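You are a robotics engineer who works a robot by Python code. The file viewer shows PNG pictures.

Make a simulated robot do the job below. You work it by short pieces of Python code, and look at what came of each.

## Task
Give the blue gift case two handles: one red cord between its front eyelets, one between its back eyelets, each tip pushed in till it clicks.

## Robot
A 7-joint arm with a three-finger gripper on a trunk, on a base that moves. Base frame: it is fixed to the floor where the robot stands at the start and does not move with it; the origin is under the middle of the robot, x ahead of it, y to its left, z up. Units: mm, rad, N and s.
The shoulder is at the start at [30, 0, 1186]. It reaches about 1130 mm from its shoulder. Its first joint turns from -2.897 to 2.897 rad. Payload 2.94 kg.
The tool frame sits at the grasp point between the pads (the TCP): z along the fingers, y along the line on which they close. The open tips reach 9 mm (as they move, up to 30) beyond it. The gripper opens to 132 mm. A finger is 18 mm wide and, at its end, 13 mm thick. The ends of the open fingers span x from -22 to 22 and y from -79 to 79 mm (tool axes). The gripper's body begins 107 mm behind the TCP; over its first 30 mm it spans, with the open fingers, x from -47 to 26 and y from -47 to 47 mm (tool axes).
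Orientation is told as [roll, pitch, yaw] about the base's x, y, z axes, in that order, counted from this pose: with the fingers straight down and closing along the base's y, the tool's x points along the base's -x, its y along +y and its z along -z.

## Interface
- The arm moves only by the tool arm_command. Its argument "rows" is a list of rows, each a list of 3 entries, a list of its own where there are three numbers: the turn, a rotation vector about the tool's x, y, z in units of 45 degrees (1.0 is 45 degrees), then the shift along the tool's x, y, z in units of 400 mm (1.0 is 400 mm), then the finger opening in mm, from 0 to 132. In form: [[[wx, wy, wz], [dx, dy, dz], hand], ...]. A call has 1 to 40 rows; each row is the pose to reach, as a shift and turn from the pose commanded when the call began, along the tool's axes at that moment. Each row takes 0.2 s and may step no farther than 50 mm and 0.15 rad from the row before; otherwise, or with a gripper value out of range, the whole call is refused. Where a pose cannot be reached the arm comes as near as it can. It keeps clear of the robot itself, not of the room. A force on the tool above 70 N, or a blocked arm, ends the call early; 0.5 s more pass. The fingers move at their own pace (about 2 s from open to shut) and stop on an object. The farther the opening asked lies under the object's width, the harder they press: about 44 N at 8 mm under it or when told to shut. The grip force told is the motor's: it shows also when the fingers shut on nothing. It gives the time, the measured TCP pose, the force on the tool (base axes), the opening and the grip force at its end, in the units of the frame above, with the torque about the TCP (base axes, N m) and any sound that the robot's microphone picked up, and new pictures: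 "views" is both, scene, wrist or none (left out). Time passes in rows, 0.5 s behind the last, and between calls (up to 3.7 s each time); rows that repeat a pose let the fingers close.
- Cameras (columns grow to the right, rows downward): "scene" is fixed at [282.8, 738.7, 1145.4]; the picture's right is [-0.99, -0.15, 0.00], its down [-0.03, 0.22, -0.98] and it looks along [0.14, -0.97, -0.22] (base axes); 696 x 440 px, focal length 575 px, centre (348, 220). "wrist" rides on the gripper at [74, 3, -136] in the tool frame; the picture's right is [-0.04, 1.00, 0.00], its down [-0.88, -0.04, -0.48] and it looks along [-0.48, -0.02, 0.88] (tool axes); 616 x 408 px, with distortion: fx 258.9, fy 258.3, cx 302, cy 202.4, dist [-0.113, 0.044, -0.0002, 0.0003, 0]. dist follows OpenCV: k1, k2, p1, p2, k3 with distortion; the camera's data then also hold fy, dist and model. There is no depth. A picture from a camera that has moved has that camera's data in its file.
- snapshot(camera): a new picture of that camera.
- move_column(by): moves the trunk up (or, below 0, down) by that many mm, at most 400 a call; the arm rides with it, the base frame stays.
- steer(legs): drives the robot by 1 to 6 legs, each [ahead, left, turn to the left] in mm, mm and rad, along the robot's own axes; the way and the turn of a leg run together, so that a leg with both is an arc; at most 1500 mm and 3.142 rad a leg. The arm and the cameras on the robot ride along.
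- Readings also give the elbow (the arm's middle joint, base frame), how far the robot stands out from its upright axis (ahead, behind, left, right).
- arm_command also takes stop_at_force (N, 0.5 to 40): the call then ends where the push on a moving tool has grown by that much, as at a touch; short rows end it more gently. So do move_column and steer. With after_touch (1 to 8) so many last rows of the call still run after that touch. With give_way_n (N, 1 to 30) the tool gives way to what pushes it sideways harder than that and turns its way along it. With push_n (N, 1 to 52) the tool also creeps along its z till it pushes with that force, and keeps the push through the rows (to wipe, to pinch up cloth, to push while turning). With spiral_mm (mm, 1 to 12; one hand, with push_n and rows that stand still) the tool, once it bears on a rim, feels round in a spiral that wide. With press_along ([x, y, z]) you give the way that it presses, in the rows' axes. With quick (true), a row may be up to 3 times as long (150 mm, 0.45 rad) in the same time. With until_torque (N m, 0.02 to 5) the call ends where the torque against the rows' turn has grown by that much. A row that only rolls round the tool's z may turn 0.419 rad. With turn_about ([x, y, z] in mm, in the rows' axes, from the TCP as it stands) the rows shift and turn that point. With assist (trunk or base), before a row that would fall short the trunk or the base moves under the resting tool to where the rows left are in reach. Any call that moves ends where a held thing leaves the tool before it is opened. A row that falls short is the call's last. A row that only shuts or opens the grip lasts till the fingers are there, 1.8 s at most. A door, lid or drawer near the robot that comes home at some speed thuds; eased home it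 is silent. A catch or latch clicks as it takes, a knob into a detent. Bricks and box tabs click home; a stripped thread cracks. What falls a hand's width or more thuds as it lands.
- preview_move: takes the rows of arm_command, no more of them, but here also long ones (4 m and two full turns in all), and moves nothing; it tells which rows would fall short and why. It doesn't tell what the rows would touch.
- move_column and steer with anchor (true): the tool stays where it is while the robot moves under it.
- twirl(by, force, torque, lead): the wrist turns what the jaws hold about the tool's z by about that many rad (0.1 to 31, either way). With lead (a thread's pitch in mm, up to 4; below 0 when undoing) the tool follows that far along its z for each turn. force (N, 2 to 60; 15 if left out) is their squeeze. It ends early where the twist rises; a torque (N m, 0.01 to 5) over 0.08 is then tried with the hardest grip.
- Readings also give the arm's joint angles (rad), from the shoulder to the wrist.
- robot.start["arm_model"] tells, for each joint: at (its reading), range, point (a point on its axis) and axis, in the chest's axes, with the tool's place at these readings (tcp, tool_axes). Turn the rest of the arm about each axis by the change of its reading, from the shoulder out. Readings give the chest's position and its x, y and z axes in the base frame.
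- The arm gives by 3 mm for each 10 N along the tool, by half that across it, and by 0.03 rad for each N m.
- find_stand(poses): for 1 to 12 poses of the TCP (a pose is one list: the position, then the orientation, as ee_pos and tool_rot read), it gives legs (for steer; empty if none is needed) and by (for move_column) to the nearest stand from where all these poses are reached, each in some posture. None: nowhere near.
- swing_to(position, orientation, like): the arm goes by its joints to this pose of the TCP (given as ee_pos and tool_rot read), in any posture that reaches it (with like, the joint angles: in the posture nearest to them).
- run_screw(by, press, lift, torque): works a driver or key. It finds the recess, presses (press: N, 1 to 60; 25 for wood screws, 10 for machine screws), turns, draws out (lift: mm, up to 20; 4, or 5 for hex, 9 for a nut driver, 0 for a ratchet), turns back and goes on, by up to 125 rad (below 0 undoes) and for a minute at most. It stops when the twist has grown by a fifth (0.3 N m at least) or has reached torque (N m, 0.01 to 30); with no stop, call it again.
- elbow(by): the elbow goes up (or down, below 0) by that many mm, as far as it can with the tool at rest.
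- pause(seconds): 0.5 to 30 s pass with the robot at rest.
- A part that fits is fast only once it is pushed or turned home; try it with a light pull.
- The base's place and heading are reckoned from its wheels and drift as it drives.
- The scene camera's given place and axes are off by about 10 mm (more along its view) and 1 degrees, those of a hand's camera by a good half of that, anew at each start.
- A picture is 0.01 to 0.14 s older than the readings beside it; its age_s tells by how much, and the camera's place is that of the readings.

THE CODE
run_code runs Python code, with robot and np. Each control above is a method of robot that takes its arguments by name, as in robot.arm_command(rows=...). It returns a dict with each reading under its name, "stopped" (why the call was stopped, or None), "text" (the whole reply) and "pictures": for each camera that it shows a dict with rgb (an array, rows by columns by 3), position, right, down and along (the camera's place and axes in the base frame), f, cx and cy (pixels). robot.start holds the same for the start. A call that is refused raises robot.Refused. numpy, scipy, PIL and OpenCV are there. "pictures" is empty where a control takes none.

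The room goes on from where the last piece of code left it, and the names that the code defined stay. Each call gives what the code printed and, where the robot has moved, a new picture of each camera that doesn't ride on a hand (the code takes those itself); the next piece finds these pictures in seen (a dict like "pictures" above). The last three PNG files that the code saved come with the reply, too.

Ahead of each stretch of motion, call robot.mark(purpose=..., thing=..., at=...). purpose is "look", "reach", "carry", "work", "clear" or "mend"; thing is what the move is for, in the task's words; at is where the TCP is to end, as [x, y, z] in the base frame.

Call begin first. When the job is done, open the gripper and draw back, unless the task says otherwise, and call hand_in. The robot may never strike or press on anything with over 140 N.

Request:
begin()

```text
The code runs in /workdir/runs/start0.
time_s: 0.0
ee_pos: [326.2, -379.4, 1112.4]
tool_rot: [0.003, 0.001, 0.0]
contact_force: [-0.4, -0.7, 0.1]
wrist_torque: [-0.01, -0.01, 0.03]
width: 131.9
grip_force: 0.0
joint angles: [0.911, -0.009, 0.414, 1.813, 0.0, 0.922, -0.913]
elbow: [105.6, -97.0, 1599.1]
trunk travel left (down, up): [-250.0, 290.0]
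robot x, y, heading: [-2.5, -2.1, -0.004]
stands out: [390.0, 270.0, 271.0, 468.0]
chest position: [3.6, -1.1, 1184.8]
chest axes: [[1.0, 0.0, -0.0024], [0.0, 1.0, 0.0015], [0.0024, -0.0015, 1.0]]
at 0 s; pictures: scene
```

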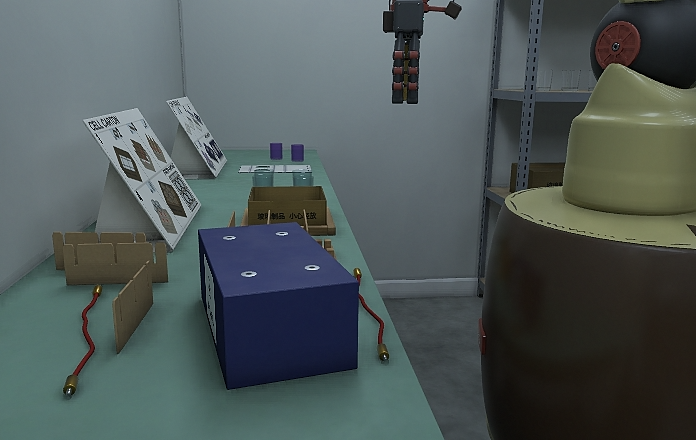

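```python
import numpy as np, cv2, json
from PIL import Image
s=robot.start
for k,v in s.items():
    if k not in('pictures',): print(k, v if k!='text' else '')
p=s['pictures']['scene']
print({k:v for k,v in p.items() if k!='rgb'})
Image.fromarray(p['rgb']).resize((1392,880),Image.LANCZOS).save('s0.png')
Image.fromarray(p['rgb'][200:420,30:420]).resize((1560,880),Image.LANCZOS).save('s0z.png')
w=robot.snapshot(camera='wrist')
print(w.keys())
pw=w['pictures']['wrist']
print({k:v for k,v in pw.items() if k!='rgb'})
Image.fromarray(pw['rgb']).resize((1232,816),Image.LANCZOS).save('w0.png')
```

```text
stopped None
text 
time_s 0.0
ee_pos [326.2, -379.4, 1112.4]
tool_rot [0.003, 0.001, 0.0]
contact_force [-0.4, -0.7, 0.1]
wrist_torque [-0.01, -0.01, 0.03]
width 131.9
grip_force 0.0
joint angles [0.911, -0.009, 0.414, 1.813, 0.0, 0.922, -0.913]
elbow [105.6, -97.0, 1599.1]
trunk travel left (down, up) [-250.0, 290.0]
robot x, y, heading [-2.5, -2.1, -0.004]
stands out [390.0, 270.0, 271.0, 468.0]
chest position [3.6, -1.1, 1184.8]
chest axes [[1.0, 0.0, -0.0024], [0.0, 1.0, 0.0015], [0.0024, -0.0015, 1.0]]
arm_model {'at': [0.91159, -0.00942, 0.41434, 1.81322, 0.00087, 0.92241, -0.91193], 'range': [[-2.86234, 2.86234], [-1.46608, 2.05949], [-0.45379, 1.65806], [0.03491, 2.56563], [-2.86234, 2.86234], [-2.00713, 2.00713], [-3.00197, 3.00197]], 'point': [[27.6, 1.5, -176.9], [27.1, 1.8, 1.1], [25.3, 3.8, 224.7], [102.2, -95.7, 414.2], [182.2, -198.9, 368.1], [319.8, -376.2, 199.4], [320.1, -376.3, 129.4]], 'axis': [[0.0024, -0.0015, -1.0], [0.7904, 0.6126, 0.001], [0.7904, 0.6126, 0.001], [0.7904, 0.6126, 0.001], [0.4901, -0.6315, -0.6009], [0.7907, 0.6121, 0.0017], [0.0037, -0.002, -1.0]], 'slides': [False, False, False, False, False, False, False], 'tcp': [320.8, -376.7, -68.6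], 'tool_axes': [[-1.0, 0.0, -0.0037], [0.0, 1.0, -0.002], [0.0037, -0.002, -1.0]]}
{'position': array([ 282.8,  738.7, 1145.4]), 'right': array([-0.9891, -0.1473,  0.    ]), 'down': array([-0.0322,  0.2165, -0.9757]), 'along': array([ 0.1437, -0.9651, -0.2189]), 'f': 575.0, 'cx': 348.0, 'cy': 220.0, 'age_s': 0.039}
dict_keys(['stopped', 'text', 'taken', 'pictures'])
{'position': array([ 251.6, -377.4, 1249. ]), 'right': array([ 4.400e-02,  9.991e-01, -7.000e-04]), 'down': array([ 0.8782, -0.0383,  0.4766]), 'along': array([ 0.4761, -0.0215, -0.8791]), 'f': 258.9, 'cx': 302.0, 'cy': 202.4, 'fy': 258.3, 'dist': array([-0.113 ,  0.044 , -0.0002,  0.0003,  0.    ]), 'model': 'radial', 'age_s': 0.033}
at 0 s; pictures: s0.png, s0z.png, w0.png
```

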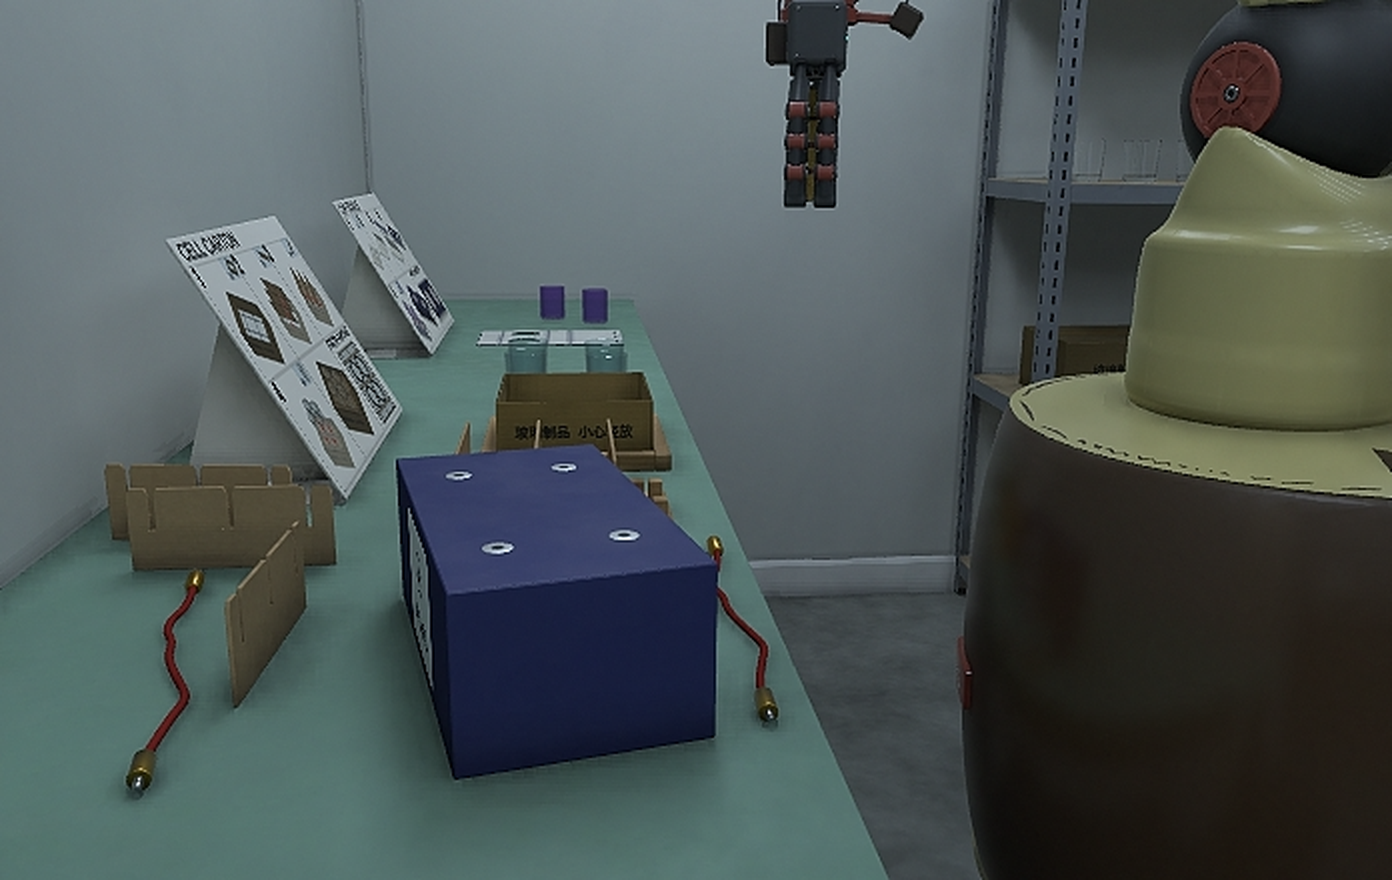

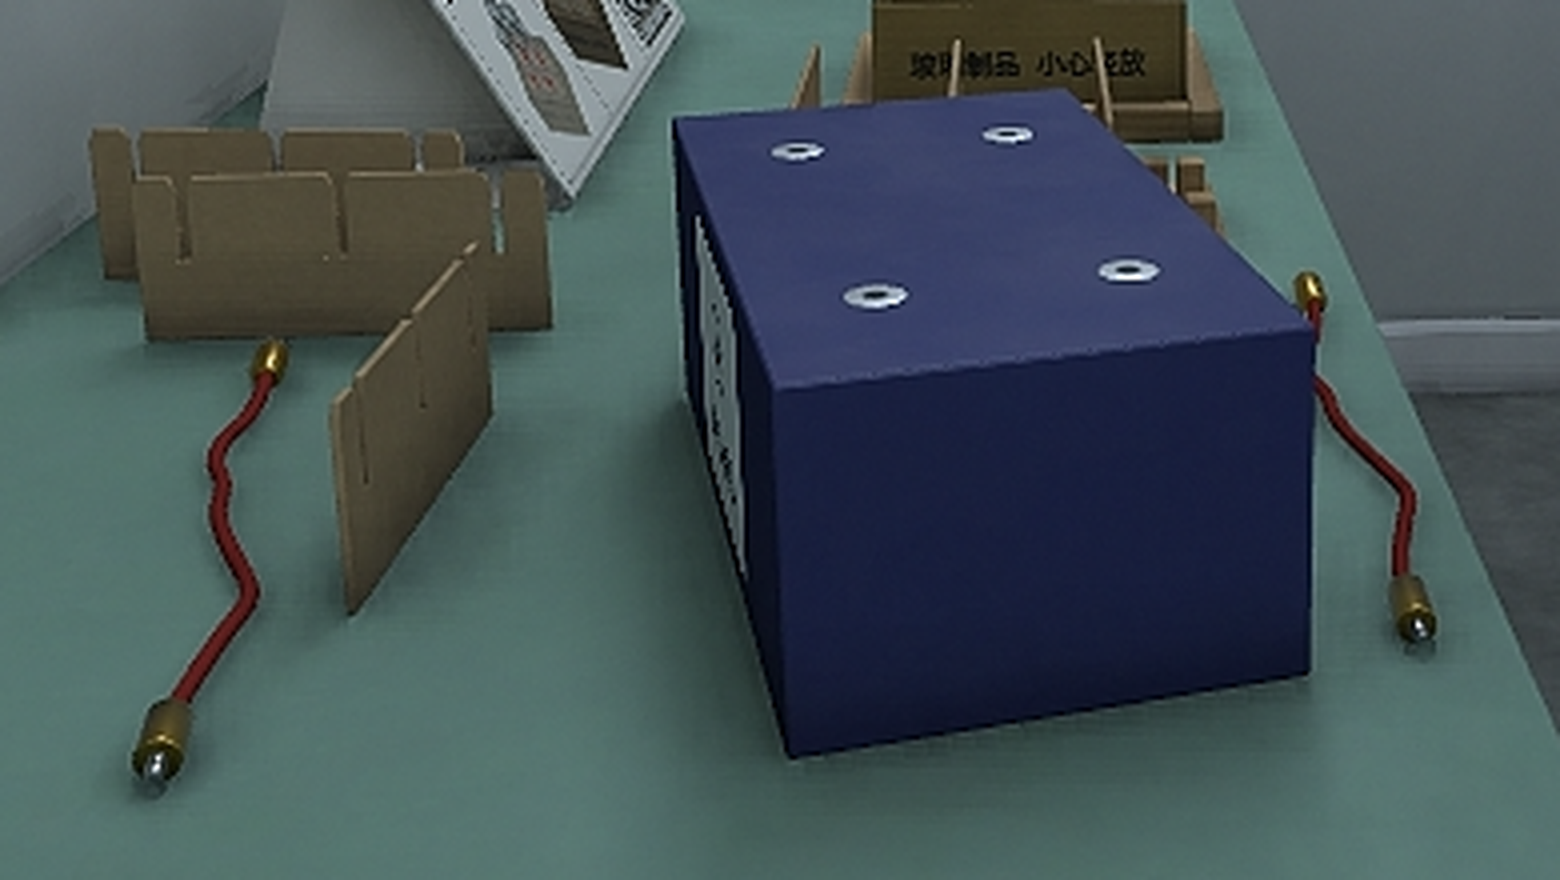

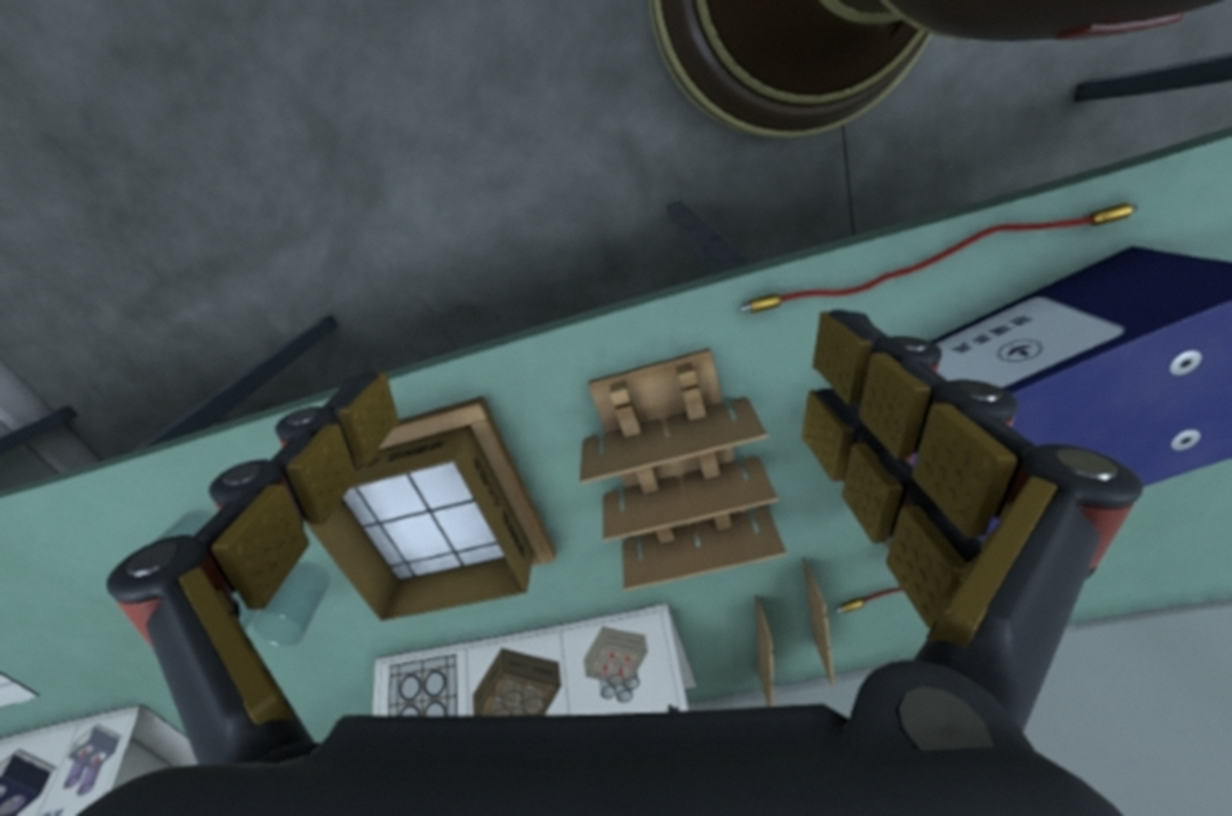

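```python
from scipy.spatial.transform import Rotation as Rot
S0=s['pictures']['scene']; W0=pw
def ray(c,u,v):
    K=np.array([[c['f'],0,c['cx']],[0,c.get('fy',c['f']),c['cy']],[0,0,1.]])
    d=c.get('dist',None)
    if d is None: x,y=(u-c['cx'])/c['f'],(v-c['cy'])/c['f']
    else:
        x,y=cv2.undistortPointsIter(np.array([[[u,v]]],float),K,np.array(d,float),None,None,(cv2.TERM_CRITERIA_COUNT|cv2.TERM_CRITERIA_EPS,100,1e-10))[0,0]
    r=np.array(c['right'])*x+np.array(c['down'])*y+np.array(c['along'])
    return np.array(c['position'],float),r/np.linalg.norm(r)
def proj(c,P):
    P=np.array(P,float)-c['position']
    x,y,z=P@c['right'],P@c['down'],P@c['along']
    x=x/z;y=y/z
    d=c.get('dist',None)
    if d is not None:
        r2=x*x+y*y; k=1+d[0]*r2+d[1]*r2*r2
        x,y=x*k+2*d[2]*x*y+d[3]*(r2+2*x*x), y*k+d[2]*(r2+2*y*y)+2*d[3]*x*y
    return np.array([c['f']*x+c['cx'],c.get('fy',c['f'])*y+c['cy']]).T
def tri(obs):
    A=np.zeros((3,3));b=np.zeros(3)
    for c,u,v in obs:
        o,d=ray(c,u,v);M=np.eye(3)-np.outer(d,d);A+=M;b+=M@o
    P=np.linalg.solve(A,b)
    return P,[np.round(proj(c,P)-[u,v],1) for c,u,v in obs]
def onz(c,u,v,z):
    o,d=ray(c,u,v);return o+d*(z-o[2])/d[2]
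def crop(c,x0,y0,x1,y1,k,name=None,gain=1.0,step=10,pts=()):
    im=c['rgb'][y0:y1,x0:x1].astype(float)*gain
    im=cv2.resize(np.clip(im,0,255).astype(np.uint8),None,fx=k,fy=k,interpolation=cv2.INTER_CUBIC)
    im=np.ascontiguousarray(im)
    for x in range((x0//step+1)*step,x1,step):
        X=int((x-x0+.5)*k);cv2.line(im,(X,0),(X,8),(255,255,0),1);cv2.putText(im,str(x),(X-12,20),0,.38,(255,255,0),1)
    for y in range((y0//step+1)*step,y1,step):
        Y=int((y-y0+.5)*k);cv2.line(im,(0,Y),(8,Y),(255,255,0),1);cv2.putText(im,str(y),(10,Y+4),0,.38,(255,255,0),1)
    for q in pts:
        cv2.drawMarker(im,(int((q[0]-x0+.5)*k),int((q[1]-y0+.5)*k)),(255,0,255),cv2.MARKER_CROSS,9,1)
    if name: Image.fromarray(im).save(name)
    return im
np.set_printoptions(precision=2,suppress=True,linewidth=160)
print('front tip near',tri([(S0,383,350),(W0,555.5,106.5)]))
print('front tip far',tri([(S0,357,272.5),(W0,381.5,151)]))
print('eye front near',tri([(S0,311.5,267.3),(W0,592.5,181)]))
print('eye back near',tri([(S0,248.3,273.5),(W0,592.5,219.5)]))
print('back tip far',tri([(S0,97,290),(W0,425,302)]))
print('corner bottom',tri([(S0,357,368),(W0,566,123.5)]))
a=crop(S0,335,255,405,370,8,gain=1.4);b=crop(S0,50,280,120,395,8,gain=1.4)
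Image.fromarray(np.hstack([a,b])).save('a.png')
crop(W0,360,90,616,240,6,'b.png',gain=1.2)
```

```text
front tip near (array([330.47,  48.01, 815.78]), [array([7.1, 1.5]), array([-1.6,  5.9])])
front tip far (array([ 401.29, -245.66,  821.77]), [array([6.4, 2.3]), array([0.2, 7.1])])
eye front near (array([423.22,  51.09, 921.34]), [array([7. , 3.9]), array([0.6, 6.8])])
eye back near (array([494.28,  90.87, 920.76]), [array([6.9, 5.3]), array([2.1, 6.4])])
back tip far (array([809.02, -81.57, 817.07]), [array([6.3, 7. ]), array([1.6, 6. ])])
corner bottom (array([360.37,  87.73, 807.91]), [array([6.4, 1.8]), array([-1.1,  4.9])])
at 0 s; pictures: a.png, b.png
```

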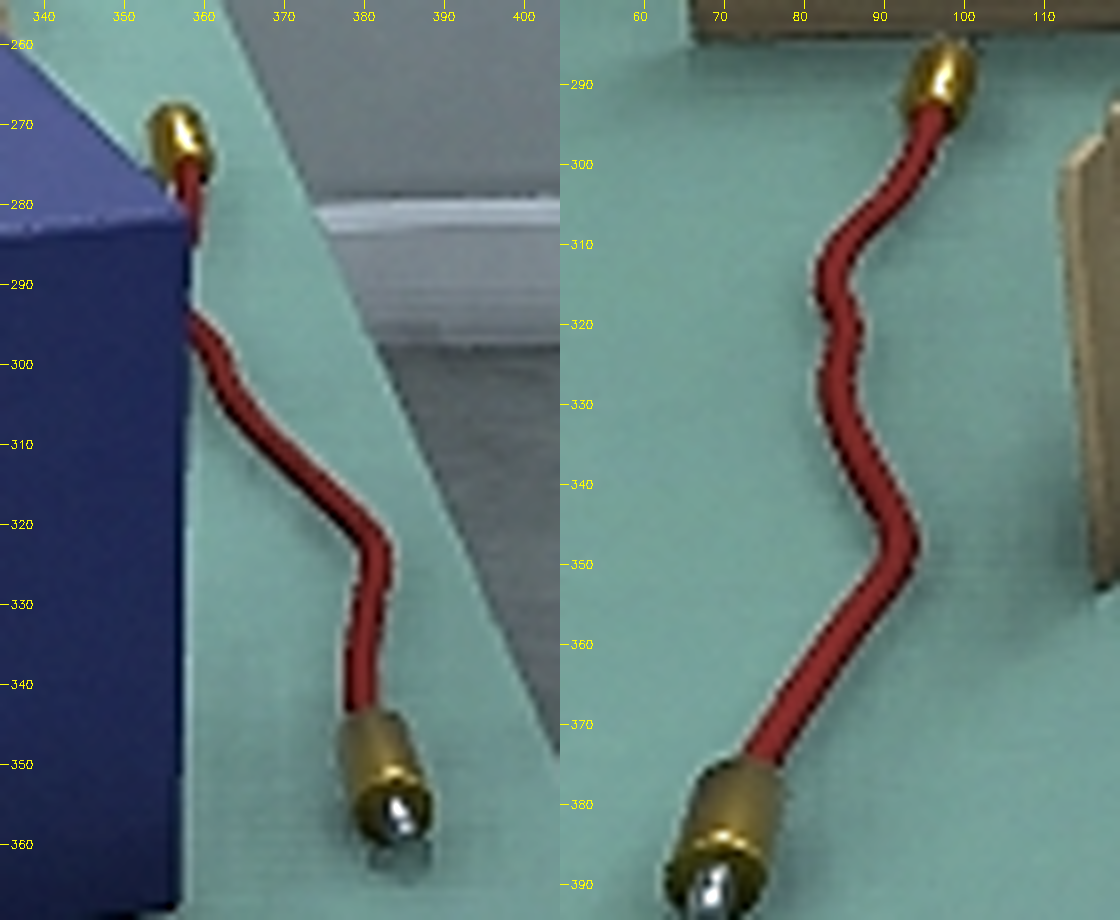

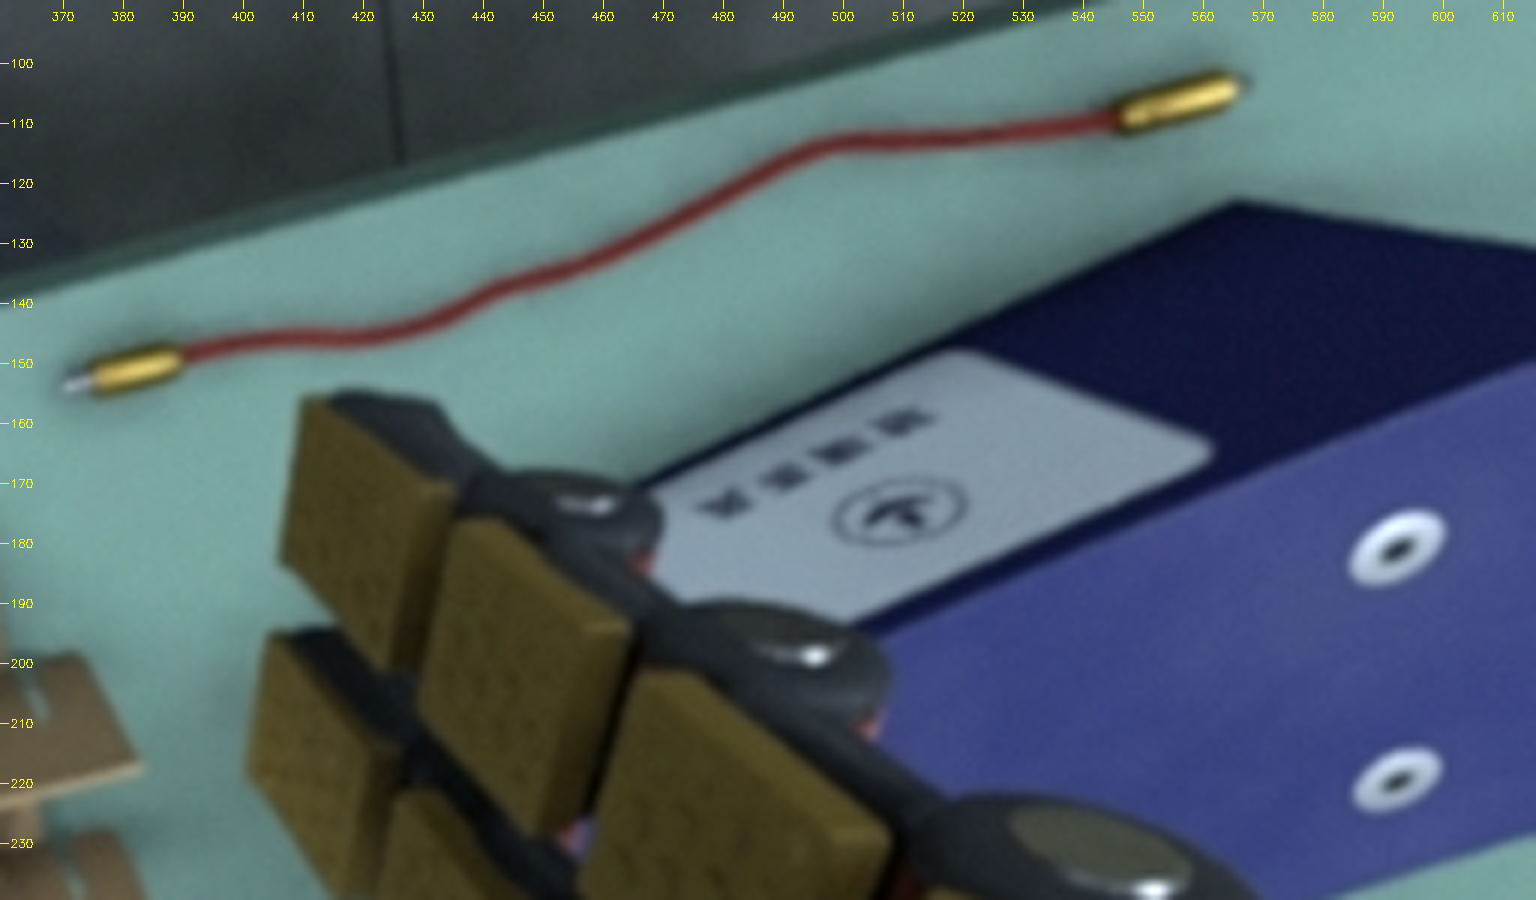

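```python
for n,(u,v) in dict(eFN=(311.5,267.3),eBN=(248.3,273.5),eFF=(281.8,233.2),eBF=(229,237.3),cFN=(358.3,281.5),cBN=(223,297),cBF=(198,229.5),cFF=(296.5,222.5)).items():
    print(n,onz(S0,u,v,921))
for n,(u,v) in dict(fN=(383,350),fF=(357,272.5),bN=(70,383),bF=(97,290),bot1=(357,368),bot2=(227,389),div1=(117,353),div2=(152,303),div3=(66,285),div4=(167,282),edge1=(444,439),edge2=(317,150)).items():
    print(n,onz(S0,u,v,812))
print(proj(S0,s['ee_pos']))
crop(S0,370,0,470,115,8,'a.png',gain=1.6,pts=[proj(S0,s['ee_pos'])])
crop(S0,190,210,370,310,8,'b.png',gain=1.3)
crop(S0,150,85,240,185,10,'c.png',gain=1.2)
```

```text
eFN [435.7   35.16 921.  ]
eBN [509.03  72.48 921.  ]
eFF [ 521.65 -138.42  921.  ]
eBF [ 596.85 -100.22  921.  ]
cFN [367.86  82.99 921.  ]
cBN [510.31 158.32 921.  ]
cBF [ 665.86 -142.68  921.  ]
cFF [ 516.26 -217.63  921.  ]
fN [340.62  36.9  812.  ]
fF [ 418.42 -287.14  812.  ]
bN [695.12 178.53 812.  ]
bF [ 847.1  -124.66  812.  ]
bot1 [367.87  92.04 812.  ]
bot2 [508.54 164.78 812.  ]
div1 [682.96  96.89 812.  ]
div2 [724.14 -80.24 812.  ]
div3 [ 915.93 -140.77  812.  ]
div4 [ 747.33 -182.36  812.  ]
edge1 [263.77 226.48 812.  ]
edge2 [  951.95 -2536.44   812.  ]
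[412.09 108.81]
at 0 s; pictures: a.png, b.png, c.png
```

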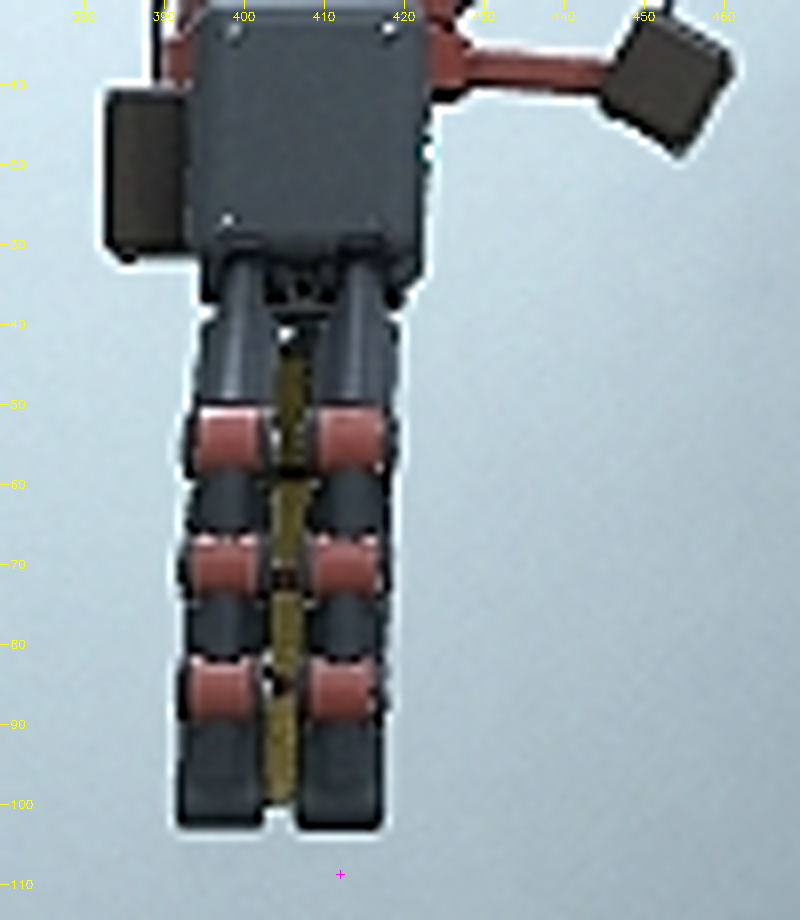

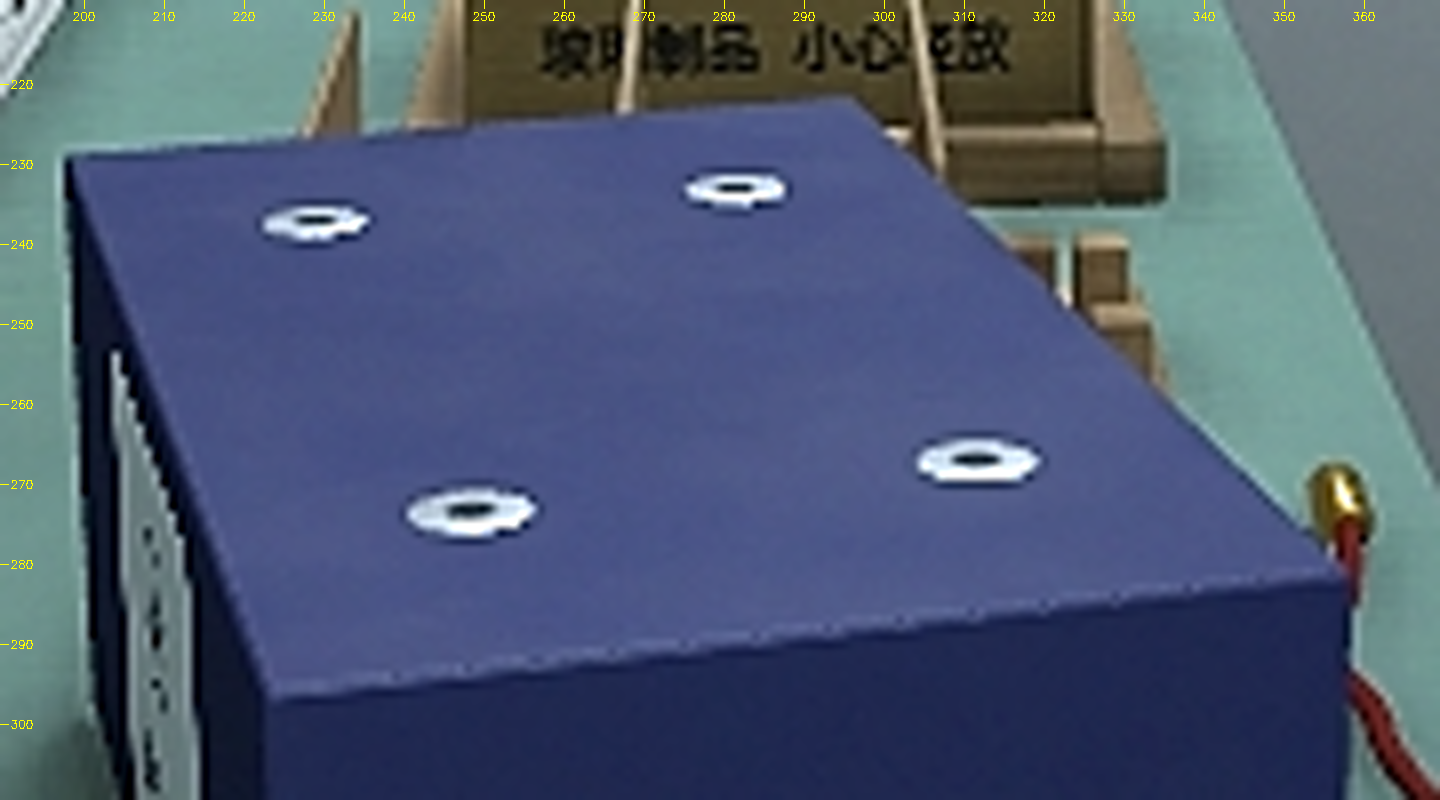

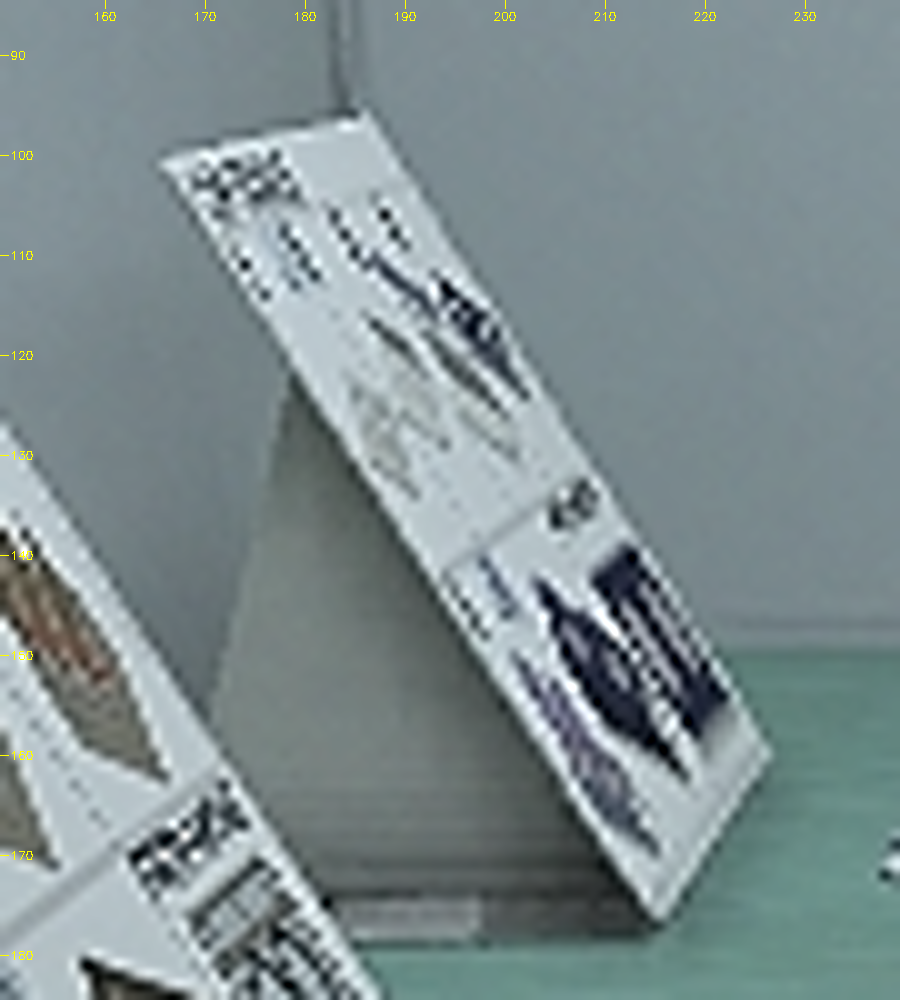

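```python
def R_of(rpy):
    return Rot.from_euler('xyz',rpy).as_matrix()@np.diag([-1.,1,-1])
def rpy_of(R):
    return Rot.from_matrix(R@np.diag([-1.,1,-1])).as_euler('xyz')
Rt=R_of(s['tool_rot']);Pt=np.array(s['ee_pos'])
Rc=np.array([W0['right'],W0['down'],W0['along']]).T
print(Rt.T@(W0['position']-Pt));print(np.round(Rt.T@Rc,4).tolist())
fp=[[22,66,9],[4,66,9],[-4,66,9],[-22,66,9],[9,-66,9],[-9,-66,9]]
pts=[proj(W0,Pt+Rt@np.array(q)) for q in fp]
print(pts)
crop(W0,130,160,290,320,6,'a.png',gain=1.5,pts=pts)
crop(W0,280,130,470,370,5,'b.png',gain=1.3,pts=pts)
crop(S0,45,215,185,360,7,'c.png',gain=1.4)
```

```text
[  74.74    2.41 -136.52]
[[-0.044, -0.8777, -0.477], [0.9991, -0.0369, -0.0241], [0.0037, -0.4776, 0.8786]]
[array([412.94, 159.79]), array([408.66, 186.94]), array([406.82, 198.16]), array([402.84, 221.63]), array([199.37, 187.76]), array([205.55, 212.18])]
at 0 s; pictures: a.png, b.png, c.png
```

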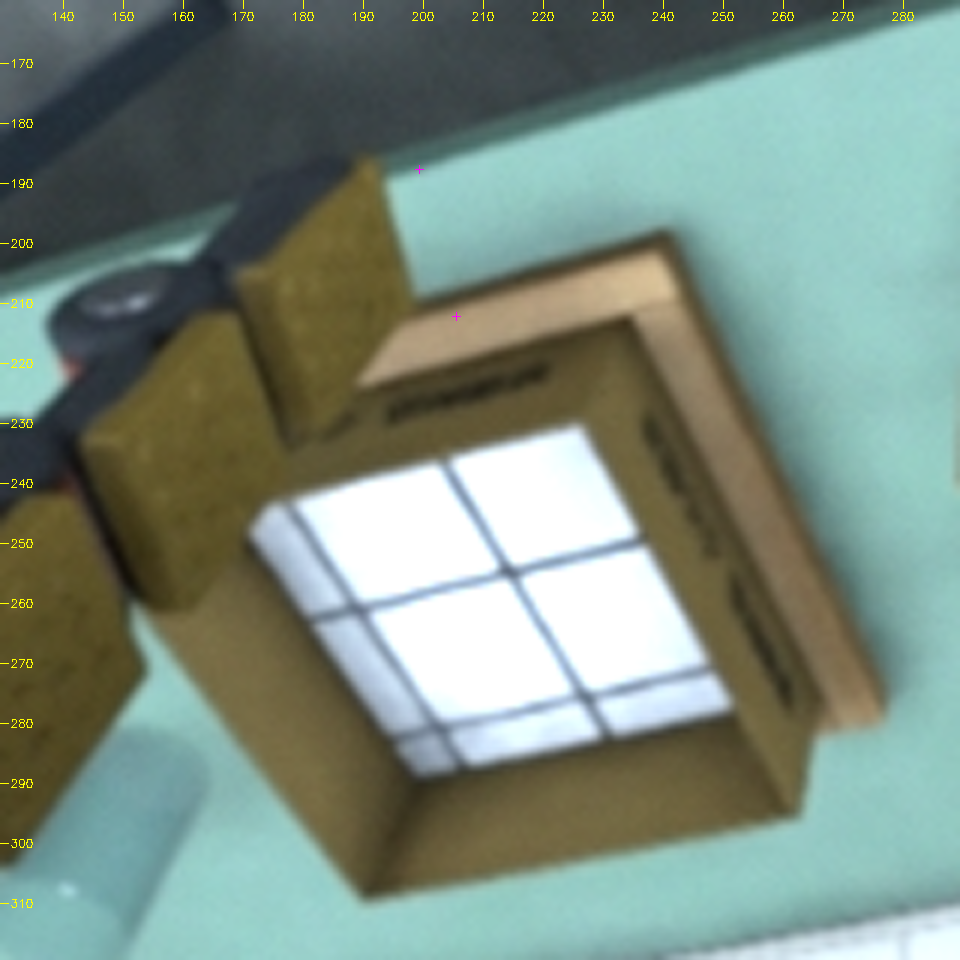

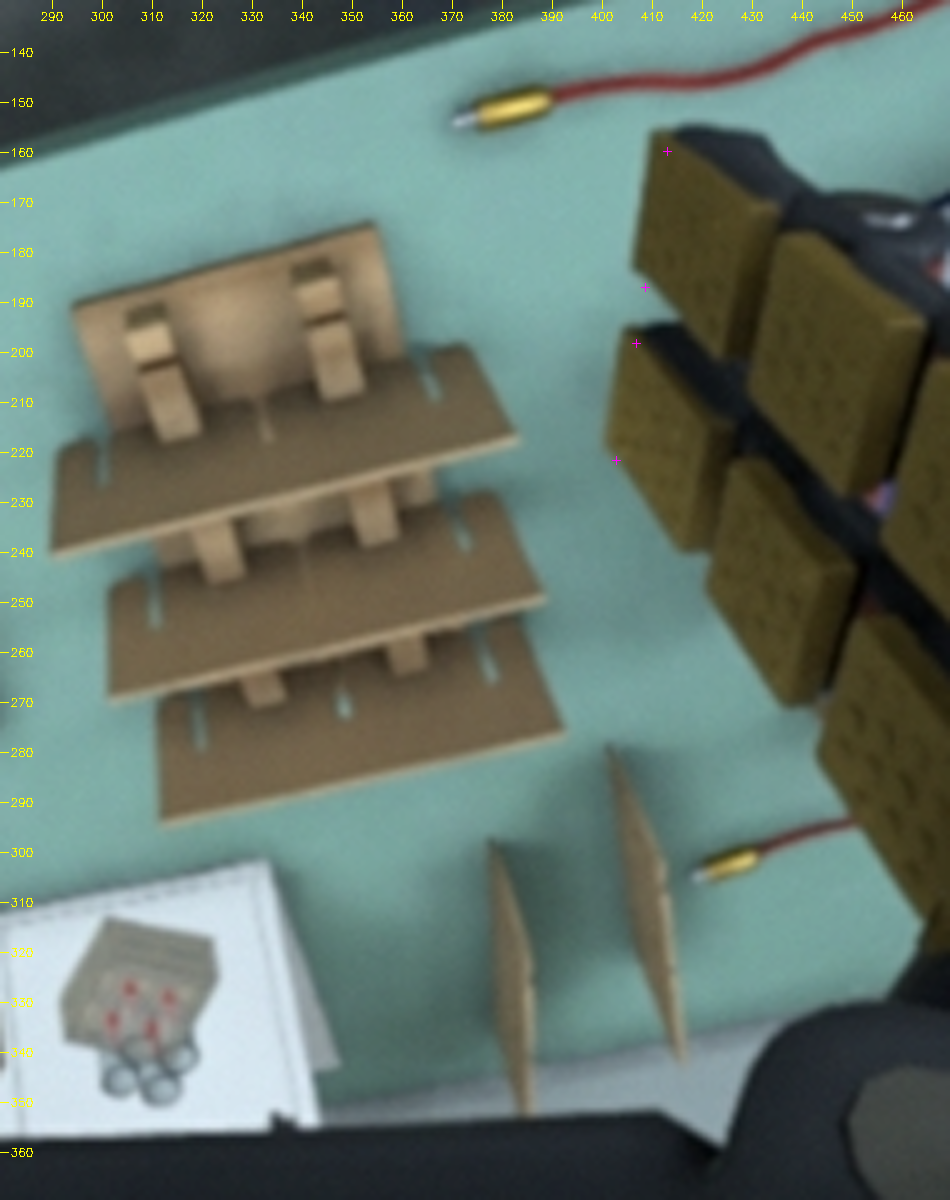

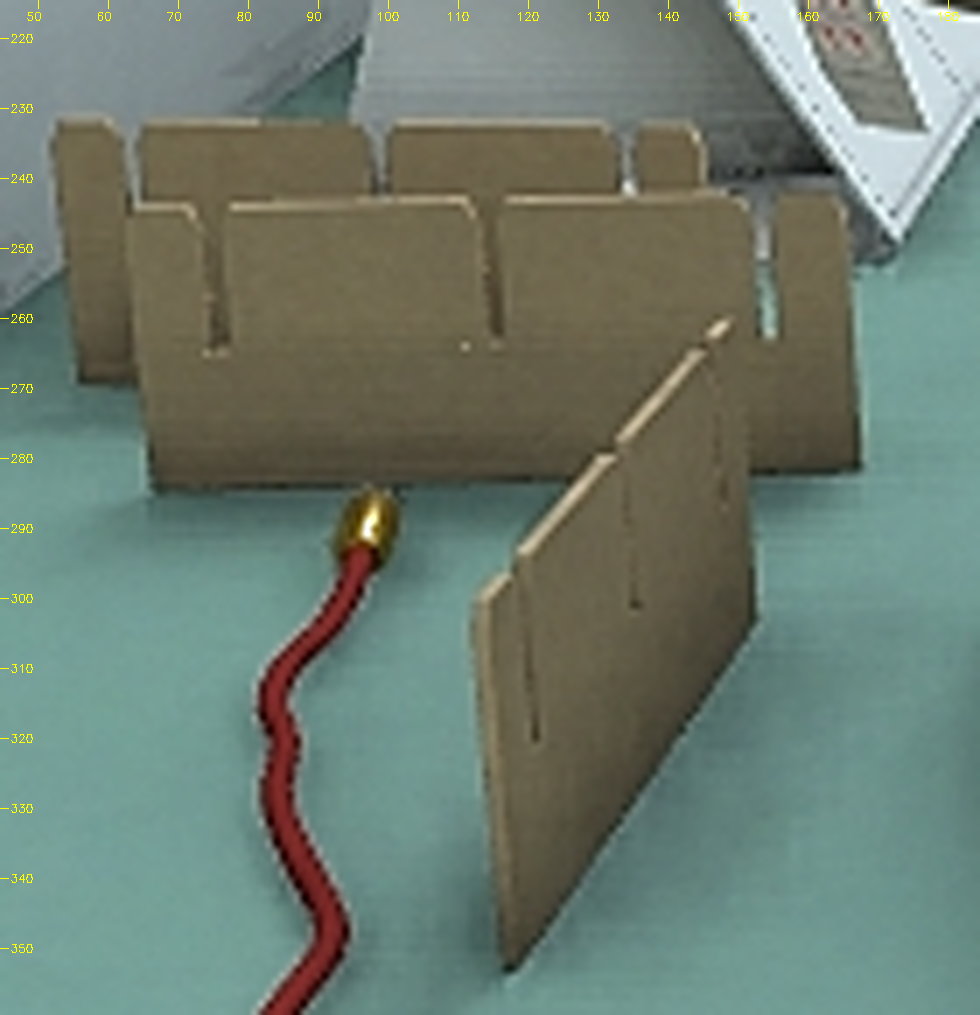

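```python
from scipy.optimize import least_squares
def corr(c,d):
    Rc=np.array([c['right'],c['down'],c['along']],float).T
    U,_,Vt=np.linalg.svd(Rc);Rc=U@Vt
    R2=Rc@Rot.from_rotvec(d[3:6]).as_matrix()
    c2=dict(c);c2['position']=np.array(c['position'],float)+Rc@d[:3]
    c2['right'],c2['down'],c2['along']=R2.T
    return c2
PICS={'S':S0,'W0':W0}
OBS=[] # (pic, name, u, v, sigma)
def ob(pic,name,u,v,sg=0.7): OBS.append((pic,name,u,v,sg))
KN=[] # (pic, world point, u, v, sigma)
ob('S','fN0',383,350,1);ob('W0','fN0',555.5,106.5,1)
ob('S','fF0',357,272.5,1);ob('W0','fF0',382,151,1)
ob('S','bF0',97,290,1);ob('W0','bF0',426,302.3,1)
ob('S','eFN',311.5,267.0,.4);ob('W0','eFN',592.3,181,.4)
ob('S','eBN',248.3,273.3,.4);ob('W0','eBN',592.3,219.6,.4)
ob('S','bot1',357.3,368,1);ob('W0','bot1',565.5,122.7,1)
ob('S','d2b',167.5,281.5,1);ob('W0','d2b',401.5,278.5,1)
ob('S','d2t',63,244,1);ob('W0','d2t',416,341.5,1)
ob('S','d3t',52.5,232,1);ob('W0','d3t',385,353,2)
ob('S','card',172.5,250,1);ob('W0','card',333,301.5,1)
ob('S','fr',335,227.5,1);ob('W0','fr',238.5,201,1.5)
ob('S','cartB',248.5,200,1.5);ob('W0','cartB',263,295.5,1)
ob('S','cartF',327,199.5,1.5);ob('W0','cartF',226.5,230.5,1)
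for q,uv in zip(fp,[(409.5,156),(406,183.5),(404,195.5),(400.5,218.5),(192.5,186),(198.5,210)]):
    KN.append(('W0',Pt+Rt@np.array(q),uv[0],uv[1],1.5))
KN.append(('S',Pt+Rt@np.array([22,72,9]),417,102.8,.7));KN.append(('S',Pt+Rt@np.array([-22,72,9]),391.8,102.8,.7))
KN.append(('S',Pt+Rt@np.array([0,-66,9]),404.2,100,1.0))
# single-view points with constraints
for n,(u,v) in dict(eFF=(281.5,233.0),eBF=(229,237.0),cFN=(358.5,281.5),cBN=(223,297),cBF=(197.5,229.2),cFF=(296,221.8),bN0=(70,383),bot2=(227,389),d1n=(117.5,353),d1f=(152.5,303),d1nt=(113.5,299.5),d1ft=(148.5,260),d2c=(66.3,284.7),d2u=(165.5,243),d3c=(56,269.3),d3u=(145,232.5)).items(): ob('S',n,u,v,.6)
def cons(P,g):
    r=[]
    for n in ['eFN','eBN','eFF','eBF']: r.append((P[n][2]-g[1]-1)/.3)
    for n in ['cFN','cBN','cBF','cFF']: r.append((P[n][2]-g[1])/.5)
    for n in ['bot1','bot2','d1n','d1f','d2b','d2c','d3c']: r.append((P[n][2]-g[0])/.7)
    for n in ['fN0','fF0','bF0','bN0']: r.append((P[n][2]-g[0]-7)/1)
    for a,b in [('cFN','bot1'),('cBN','bot2'),('d1n','d1nt'),('d1f','d1ft'),('d2t','d2c'),('d2u','d2b'),('d3t','d3c')]: r+=list((P[a]-P[b])[:2]/1.0)
    r.append((P['d3u'][2]-P['d3t'][2]))
    r+=list((P['eFN']-P['eBN']-P['eFF']+P['eBF'])[:2]/.3)
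    a=P['eFN']-P['eBN'];b=P['eFN']-P['eFF'];r.append(a@b/np.linalg.norm(b)/.3)
    r+=list((P['cFN']-P['cBN']-P['cFF']+P['cBF'])[:2]/1.)
    r+=list((P['cFN']+P['cBN']+P['cFF']+P['cBF']-P['eFN']-P['eBN']-P['eFF']-P['eBF'])[:2]/4/1.)
    return r
PT={};DS=np.zeros(6);DW=np.zeros(6);G=np.array([810.,920.]);DP={}
def BA(verbose=True):
    global DS,DW,G,PT,DP
    names=sorted({o[1] for o in OBS}); wp=[k for k in PICS if k!='S' and (any(o[0]==k for o in OBS) or any(o[0]==k for o in KN))]
    for n in names:
        if n not in PT:
            oo=[(corr(PICS[o[0]],DS if o[0]=='S' else DW),o[2],o[3]) for o in OBS if o[1]==n]
            PT[n]=tri(oo)[0] if len(oo)>1 else onz(*oo[0],860)
    x0=np.concatenate([DS,DW,G]+[PT[n] for n in names]+[DP.get(k,np.zeros(6)) for k in wp])
    def un(x):
        P={n:x[14+3*i:17+3*i] for i,n in enumerate(names)};o=14+3*len(names)
        D={k:x[o+6*i:o+6*i+6] for i,k in enumerate(wp)}
        C={'S':corr(S0,x[:6])}
        for k in wp: C[k]=corr(PICS[k],x[6:12]+D[k])
        return P,D,C
    def f(x):
        P,D,C=un(x);r=[]
        for k,n,u,v,sg in OBS: r+=list((proj(C[k],P[n])-[u,v])/sg)
        for k,Q,u,v,sg in KN: r+=list((proj(C[k] if k=='S' else corr(PICS[k],x[6:12]),Q)-[u,v])/sg)
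        r+=cons(P,x[12:14])
        r+=list(x[:6]/[7,7,12,.014,.014,.014])+list(x[6:12]/[4,4,6,.008,.008,.008])
        for k in wp: r+=list(D[k]/[.4,.4,.4,.0015,.0015,.0015])
        return np.array(r)
    sol=least_squares(f,x0,x_scale='jac',loss='soft_l1',f_scale=2);x=sol.x
    P,D,C=un(x);DS,DW,G=x[:6],x[6:12],x[12:14];PT.update(P);DP=D
    cov=np.linalg.inv(sol.jac.T@sol.jac);sd=np.sqrt(np.diag(cov))
    print('cost',sol.cost,'n',len(sol.fun)-len(x),'DS',DS[:3],DS[3:]*1000,'DW',DW[:3],DW[3:]*1000,'sd',sd[6:9],sd[9:12]*1000,'G',G,sd[12:14])
    if verbose:
        for i,n in enumerate(names): print(n,P[n],'+-',sd[14+3*i:17+3*i],[(o[0],np.round(proj(C[o[0]],P[n])-o[2:4],1).tolist()) for o in OBS if o[1]==n])
        for k,Q,u,v,sg in KN: print(k,np.round(proj(C[k],Q)-[u,v],1),end='; ')
    return C
C=BA()
```

```text
cost 12.514472664624728 n 54 DS [-1.1   0.54  3.8 ] [-20.65  14.47  -9.26] DW [2.86 1.3  3.11] [-1.61  1.48  3.85] sd [1.04 0.73 0.98] [3.53 5.28 3.79] G [799.36 911.71] [3.26 2.44]
bF0 [802.09 -79.21 806.49] +- [4.93 4.6  3.36] [('S', [-0.1, 0.0]), ('W0', [-0.2, -0.4])]
bN0 [670.77 196.18 806.36] +- [4.62 6.14 3.41] [('S', [-0.0, -0.0])]
bot1 [356.27  96.63 799.21] +- [2.07 4.99 3.31] [('S', [-0.3, -0.3]), ('W0', [0.3, -0.5])]
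bot2 [496.21 170.27 799.57] +- [2.86 5.59 3.32] [('S', [-0.0, 0.2])]
cBF [633.27 -97.14 911.72] +- [3.46 4.84 2.48] [('S', [0.2, 0.0])]
cBN [496.27 170.56 911.56] +- [2.83 5.6  2.47] [('S', [-0.1, -0.3])]
cFF [ 492.91 -171.08  911.77] +- [2.28 5.07 2.47] [('S', [-0.2, 0.1])]
cFN [356.19  96.73 911.59] +- [1.99 5.01 2.47] [('S', [0.1, -0.2])]
card [ 782.57 -320.21  803.79] +- [4.81 3.78 3.77] [('S', [-0.2, -0.2]), ('W0', [-0.0, -0.3])]
cartB [ 668.8  -473.35  879.11] +- [4.57 3.25 3.86] [('S', [0.2, 0.2]), ('W0', [0.0, 0.1])]
cartF [ 502.15 -516.25  880.15] +- [3.37 3.07 4.2 ] [('S', [-1.0, -0.6]), ('W0', [-0.0, -0.4])]
d1f [697.64 -58.27 799.36] +- [4.21 5.15 3.33] [('S', [-0.3, 0.0])]
d1ft [698.06 -58.05 869.93] +- [4.21 5.23 3.02] [('S', [0.2, -0.0])]
d1n [663.52 106.94 799.36] +- [4.14 5.58 3.33] [('S', [0.2, -0.0])]
d1nt [663.08 106.69 872.24] +- [4.14 5.66 2.96] [('S', [-0.2, 0.0])]
d2b [ 716.81 -155.14  799.42] +- [3.99 3.99 3.31] [('S', [0.2, -0.2]), ('W0', [-0.2, -0.6])]
d2c [ 877.64 -112.64  799.19] +- [5.51 4.53 3.32] [('S', [0.3, -0.3])]
d2t [ 877.25 -113.05  869.34] +- [5.51 4.48 3.28] [('S', [-0.5, 0.6]), ('W0', [0.4, 0.8])]
d2u [ 716.54 -155.27  868.4 ] +- [3.97 4.09 2.91] [('S', [-0.2, 0.0])]
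d3c [ 943.56 -182.27  799.31] +- [6.4  5.24 3.33] [('S', [0.2, -0.1])]
d3t [ 943.28 -182.5   868.45] +- [6.42 5.23 3.46] [('S', [-0.3, 0.6]), ('W0', [0.8, 5.0])]
d3u [ 782.12 -212.92  868.45] +- [6.46 9.64 3.6 ] [('S', [0.0, -0.0])]
eBF [569.04 -58.51 912.72] +- [2.89 5.04 2.46] [('S', [-0.1, 0.1])]
eBN [491.43  94.32 912.77] +- [2.45 4.75 2.46] [('S', [0.0, -0.1]), ('W0', [-0.2, -0.0])]
eFF [498.05 -94.67 912.72] +- [2.32 4.68 2.45] [('S', [-0.1, 0.1])]
eFN [420.42  58.15 912.71] +- [1.97 4.42 2.42] [('S', [0.1, 0.1]), ('W0', [0.1, 0.0])]
fF0 [ 396.91 -238.19  806.3 ] +- [1.8  2.68 3.26] [('S', [0.0, -0.1]), ('W0', [0.0, 0.0])]
fN0 [327.25  58.82 806.46] +- [2.06 4.69 3.29] [('S', [0.1, 0.1]), ('W0', [-0.1, 0.1])]
fr [ 479.29 -504.57  817.46] +- [2.85 3.84 3.85] [('S', [0.1, 0.0]), ('W0', [0.0, 0.1])]
W0 [ 0.3 -0.1]; W0 [-0.3  0.3]; W0 [-0.1 -0.2]; W0 [-0.4  0.8]; W0 [ 0.  -0.5]; W0 [0.7 0.4]; S [-0.4  0.1]; S [-0.2 -0.3]; S [2.7 0.3];
at 0 s; pictures: none, as the robot has not moved
```

```python
from scipy.interpolate import CubicSpline, PchipInterpolator
from scipy.spatial.transform import RotationSpline
Sc=C['S'];Wc=C['W0']
for n,(u,v) in dict(bNrear=(75,378),bNfront=(69.2,389.5),pin=(68,394),k1=(92.5,347),k2=(83.5,328),k3=(83,314),bFrear=(96,293),fNrear=(380.3,346.5),fNfront=(384,356)).items(): print(n,onz(Sc,u,v,806))
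for n,(u,v) in dict(pin=(369.8,154),front=(375.2,152.7),rear=(389.5,149),Nrear=(546,109),Nfront=(565,104.3),edge1=(360,139),edge2=(520,100),rackA=(354.5,175),rackB=(294,190.5)).items(): print(n,onz(Wc,u,v,806))
for n,(u,v) in dict(r1=(383.5,217),r2=(388.5,249.5),r3=(392.5,276.5)).items(): print(n,onz(Wc,u,v,876))
CMD={'p':np.array(s['ee_pos'],float),'R':R_of(s['tool_rot']),'w':132.}
LAST=s
def path(wps,vmax=42,amax=0.12,nmin=3,start=None,ease=0.25):
    """wps: list of (pos,R,width). smooth path from the commanded pose"""
    st=start or (CMD['p'],CMD['R'],CMD['w'])
    W=[st]+list(wps)
    P=np.array([w[0] for w in W],float);Rs=Rot.from_matrix([w[1] for w in W]);H=np.array([w[2] for w in W],float)
    d=[max(np.linalg.norm(P[i+1]-P[i])/vmax,(Rs[i].inv()*Rs[i+1]).magnitude()/amax,.2) for i in range(len(W)-1)]
    t=np.concatenate([[0],np.cumsum(d)])
    fp_=PchipInterpolator(t,P);fh=PchipInterpolator(t,H);fr=RotationSpline(t,Rs)
    n=max(nmin,int(np.ceil(t[-1]/(1-ease*.8))))
    while True:
        x=np.linspace(0,1,401);v=np.clip(np.minimum(x,1-x)/ease,0.12,1);sx=np.concatenate([[0],np.cumsum((v[1:]+v[:-1])/2)]);sx/=sx[-1]
        tt=np.interp(np.arange(n+1)/n,x,sx)*t[-1]
        PP=fp_(tt);RR=fr(tt)
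        if np.linalg.norm(np.diff(PP,axis=0),axis=1).max()<49 and (RR[:-1].inv()*RR[1:]).magnitude().max()<0.146: break
        n+=1
    return [(PP[i],RR[i].as_matrix(),float(np.clip(fh(tt[i]),0,132))) for i in range(1,n+1)]
def torows(poses):
    p0,R0=CMD['p'],CMD['R']
    return [[(Rot.from_matrix(R0.T@R).as_rotvec()/(np.pi/4)).tolist(),(R0.T@(np.array(p)-p0)/400).tolist(),float(w)] for p,R,w in poses]
def show(r):
    print({k:r[k] for k in r if k not in('text','pictures','chest axes','stands out','robot x, y, heading')})
def run(poses,**kw):
    global LAST
    r=robot.arm_command(rows=torows(poses),**kw);LAST=r
    CMD['p'],CMD['R'],CMD['w']=np.array(poses[-1][0],float),poses[-1][1],poses[-1][2]
    print(r['text'])
    print('err',np.array(r['ee_pos'])-CMD['p'],Rot.from_matrix(R_of(r['tool_rot'])@CMD['R'].T).as_rotvec()*1000)
    return r
def prev(poses):
    r=robot.preview_move(rows=torows(poses));print(r['text']);return r
def Rgrip(adeg,alpha=0.):
    """hand over a lying tip whose pin points to azimuth adeg; tool -x is along the pin; fingers lean alpha deg to the pin (alpha=-90+k: hand level, pin down)"""
    a=np.array([np.cos(np.radians(adeg)),np.sin(np.radians(adeg)),0]);al=np.radians(alpha)
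    z=a*np.sin(al)+np.array([0,0,-1])*np.cos(al);x=-(a*np.cos(al)+np.array([0,0,1])*np.sin(al))
    return np.array([x,np.cross(z,x),z]).T
seq=[((480,-90,1060),Rgrip(55),70),((675,186,930),Rgrip(110,5),36),((675,186,830),Rgrip(110,5),36),((740,60,1050),Rgrip(110,-30),12),((800,-60,1270),Rgrip(105,-70),12),((560,-70,1270),Rgrip(100,-85),12),((488,118,940),Rgrip(105,-85),12),
     ((488,150,1020),Rgrip(105,-60),30),((540,0,1050),Rgrip(20,0),30),((570,-90,942),Rgrip(-63,5),30),((570,-80,1000),Rgrip(-75,-40),30),((569,-85,940),Rgrip(-85,-85),30)]
for k in (7,12): prev(seq[:k])
```

```text
bNrear [672.21 184.46 806.  ]
bNfront [663.74 208.59 806.  ]
pin [659.45 217.38 806.  ]
k1 [696.31 108.79 806.  ]
k2 [740.51  57.51 806.  ]
k3 [768.86  13.1  806.  ]
bFrear [796.84 -67.83 806.  ]
fNrear [331.72  48.21 806.  ]
fNfront [324.97  73.83 806.  ]
pin [ 401.71 -259.74  806.  ]
front [ 399.64 -250.18  806.  ]
rear [ 393.69 -224.96  806.  ]
Nrear [330.53  44.53 806.  ]
Nfront [324.31  73.82 806.  ]
edge1 [ 373.87 -278.74  806.  ]
edge2 [314.23  -6.99 806.  ]
rackA [ 441.1  -285.39  806.  ]
rackB [ 467.65 -398.69  806.  ]
r1 [ 491.01 -245.79  876.  ]
r2 [ 562.7  -228.42  876.  ]
r3 [ 632.46 -211.43  876.  ]
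every row is in reach
every row is in reach
at 0 s; pictures: scene
```

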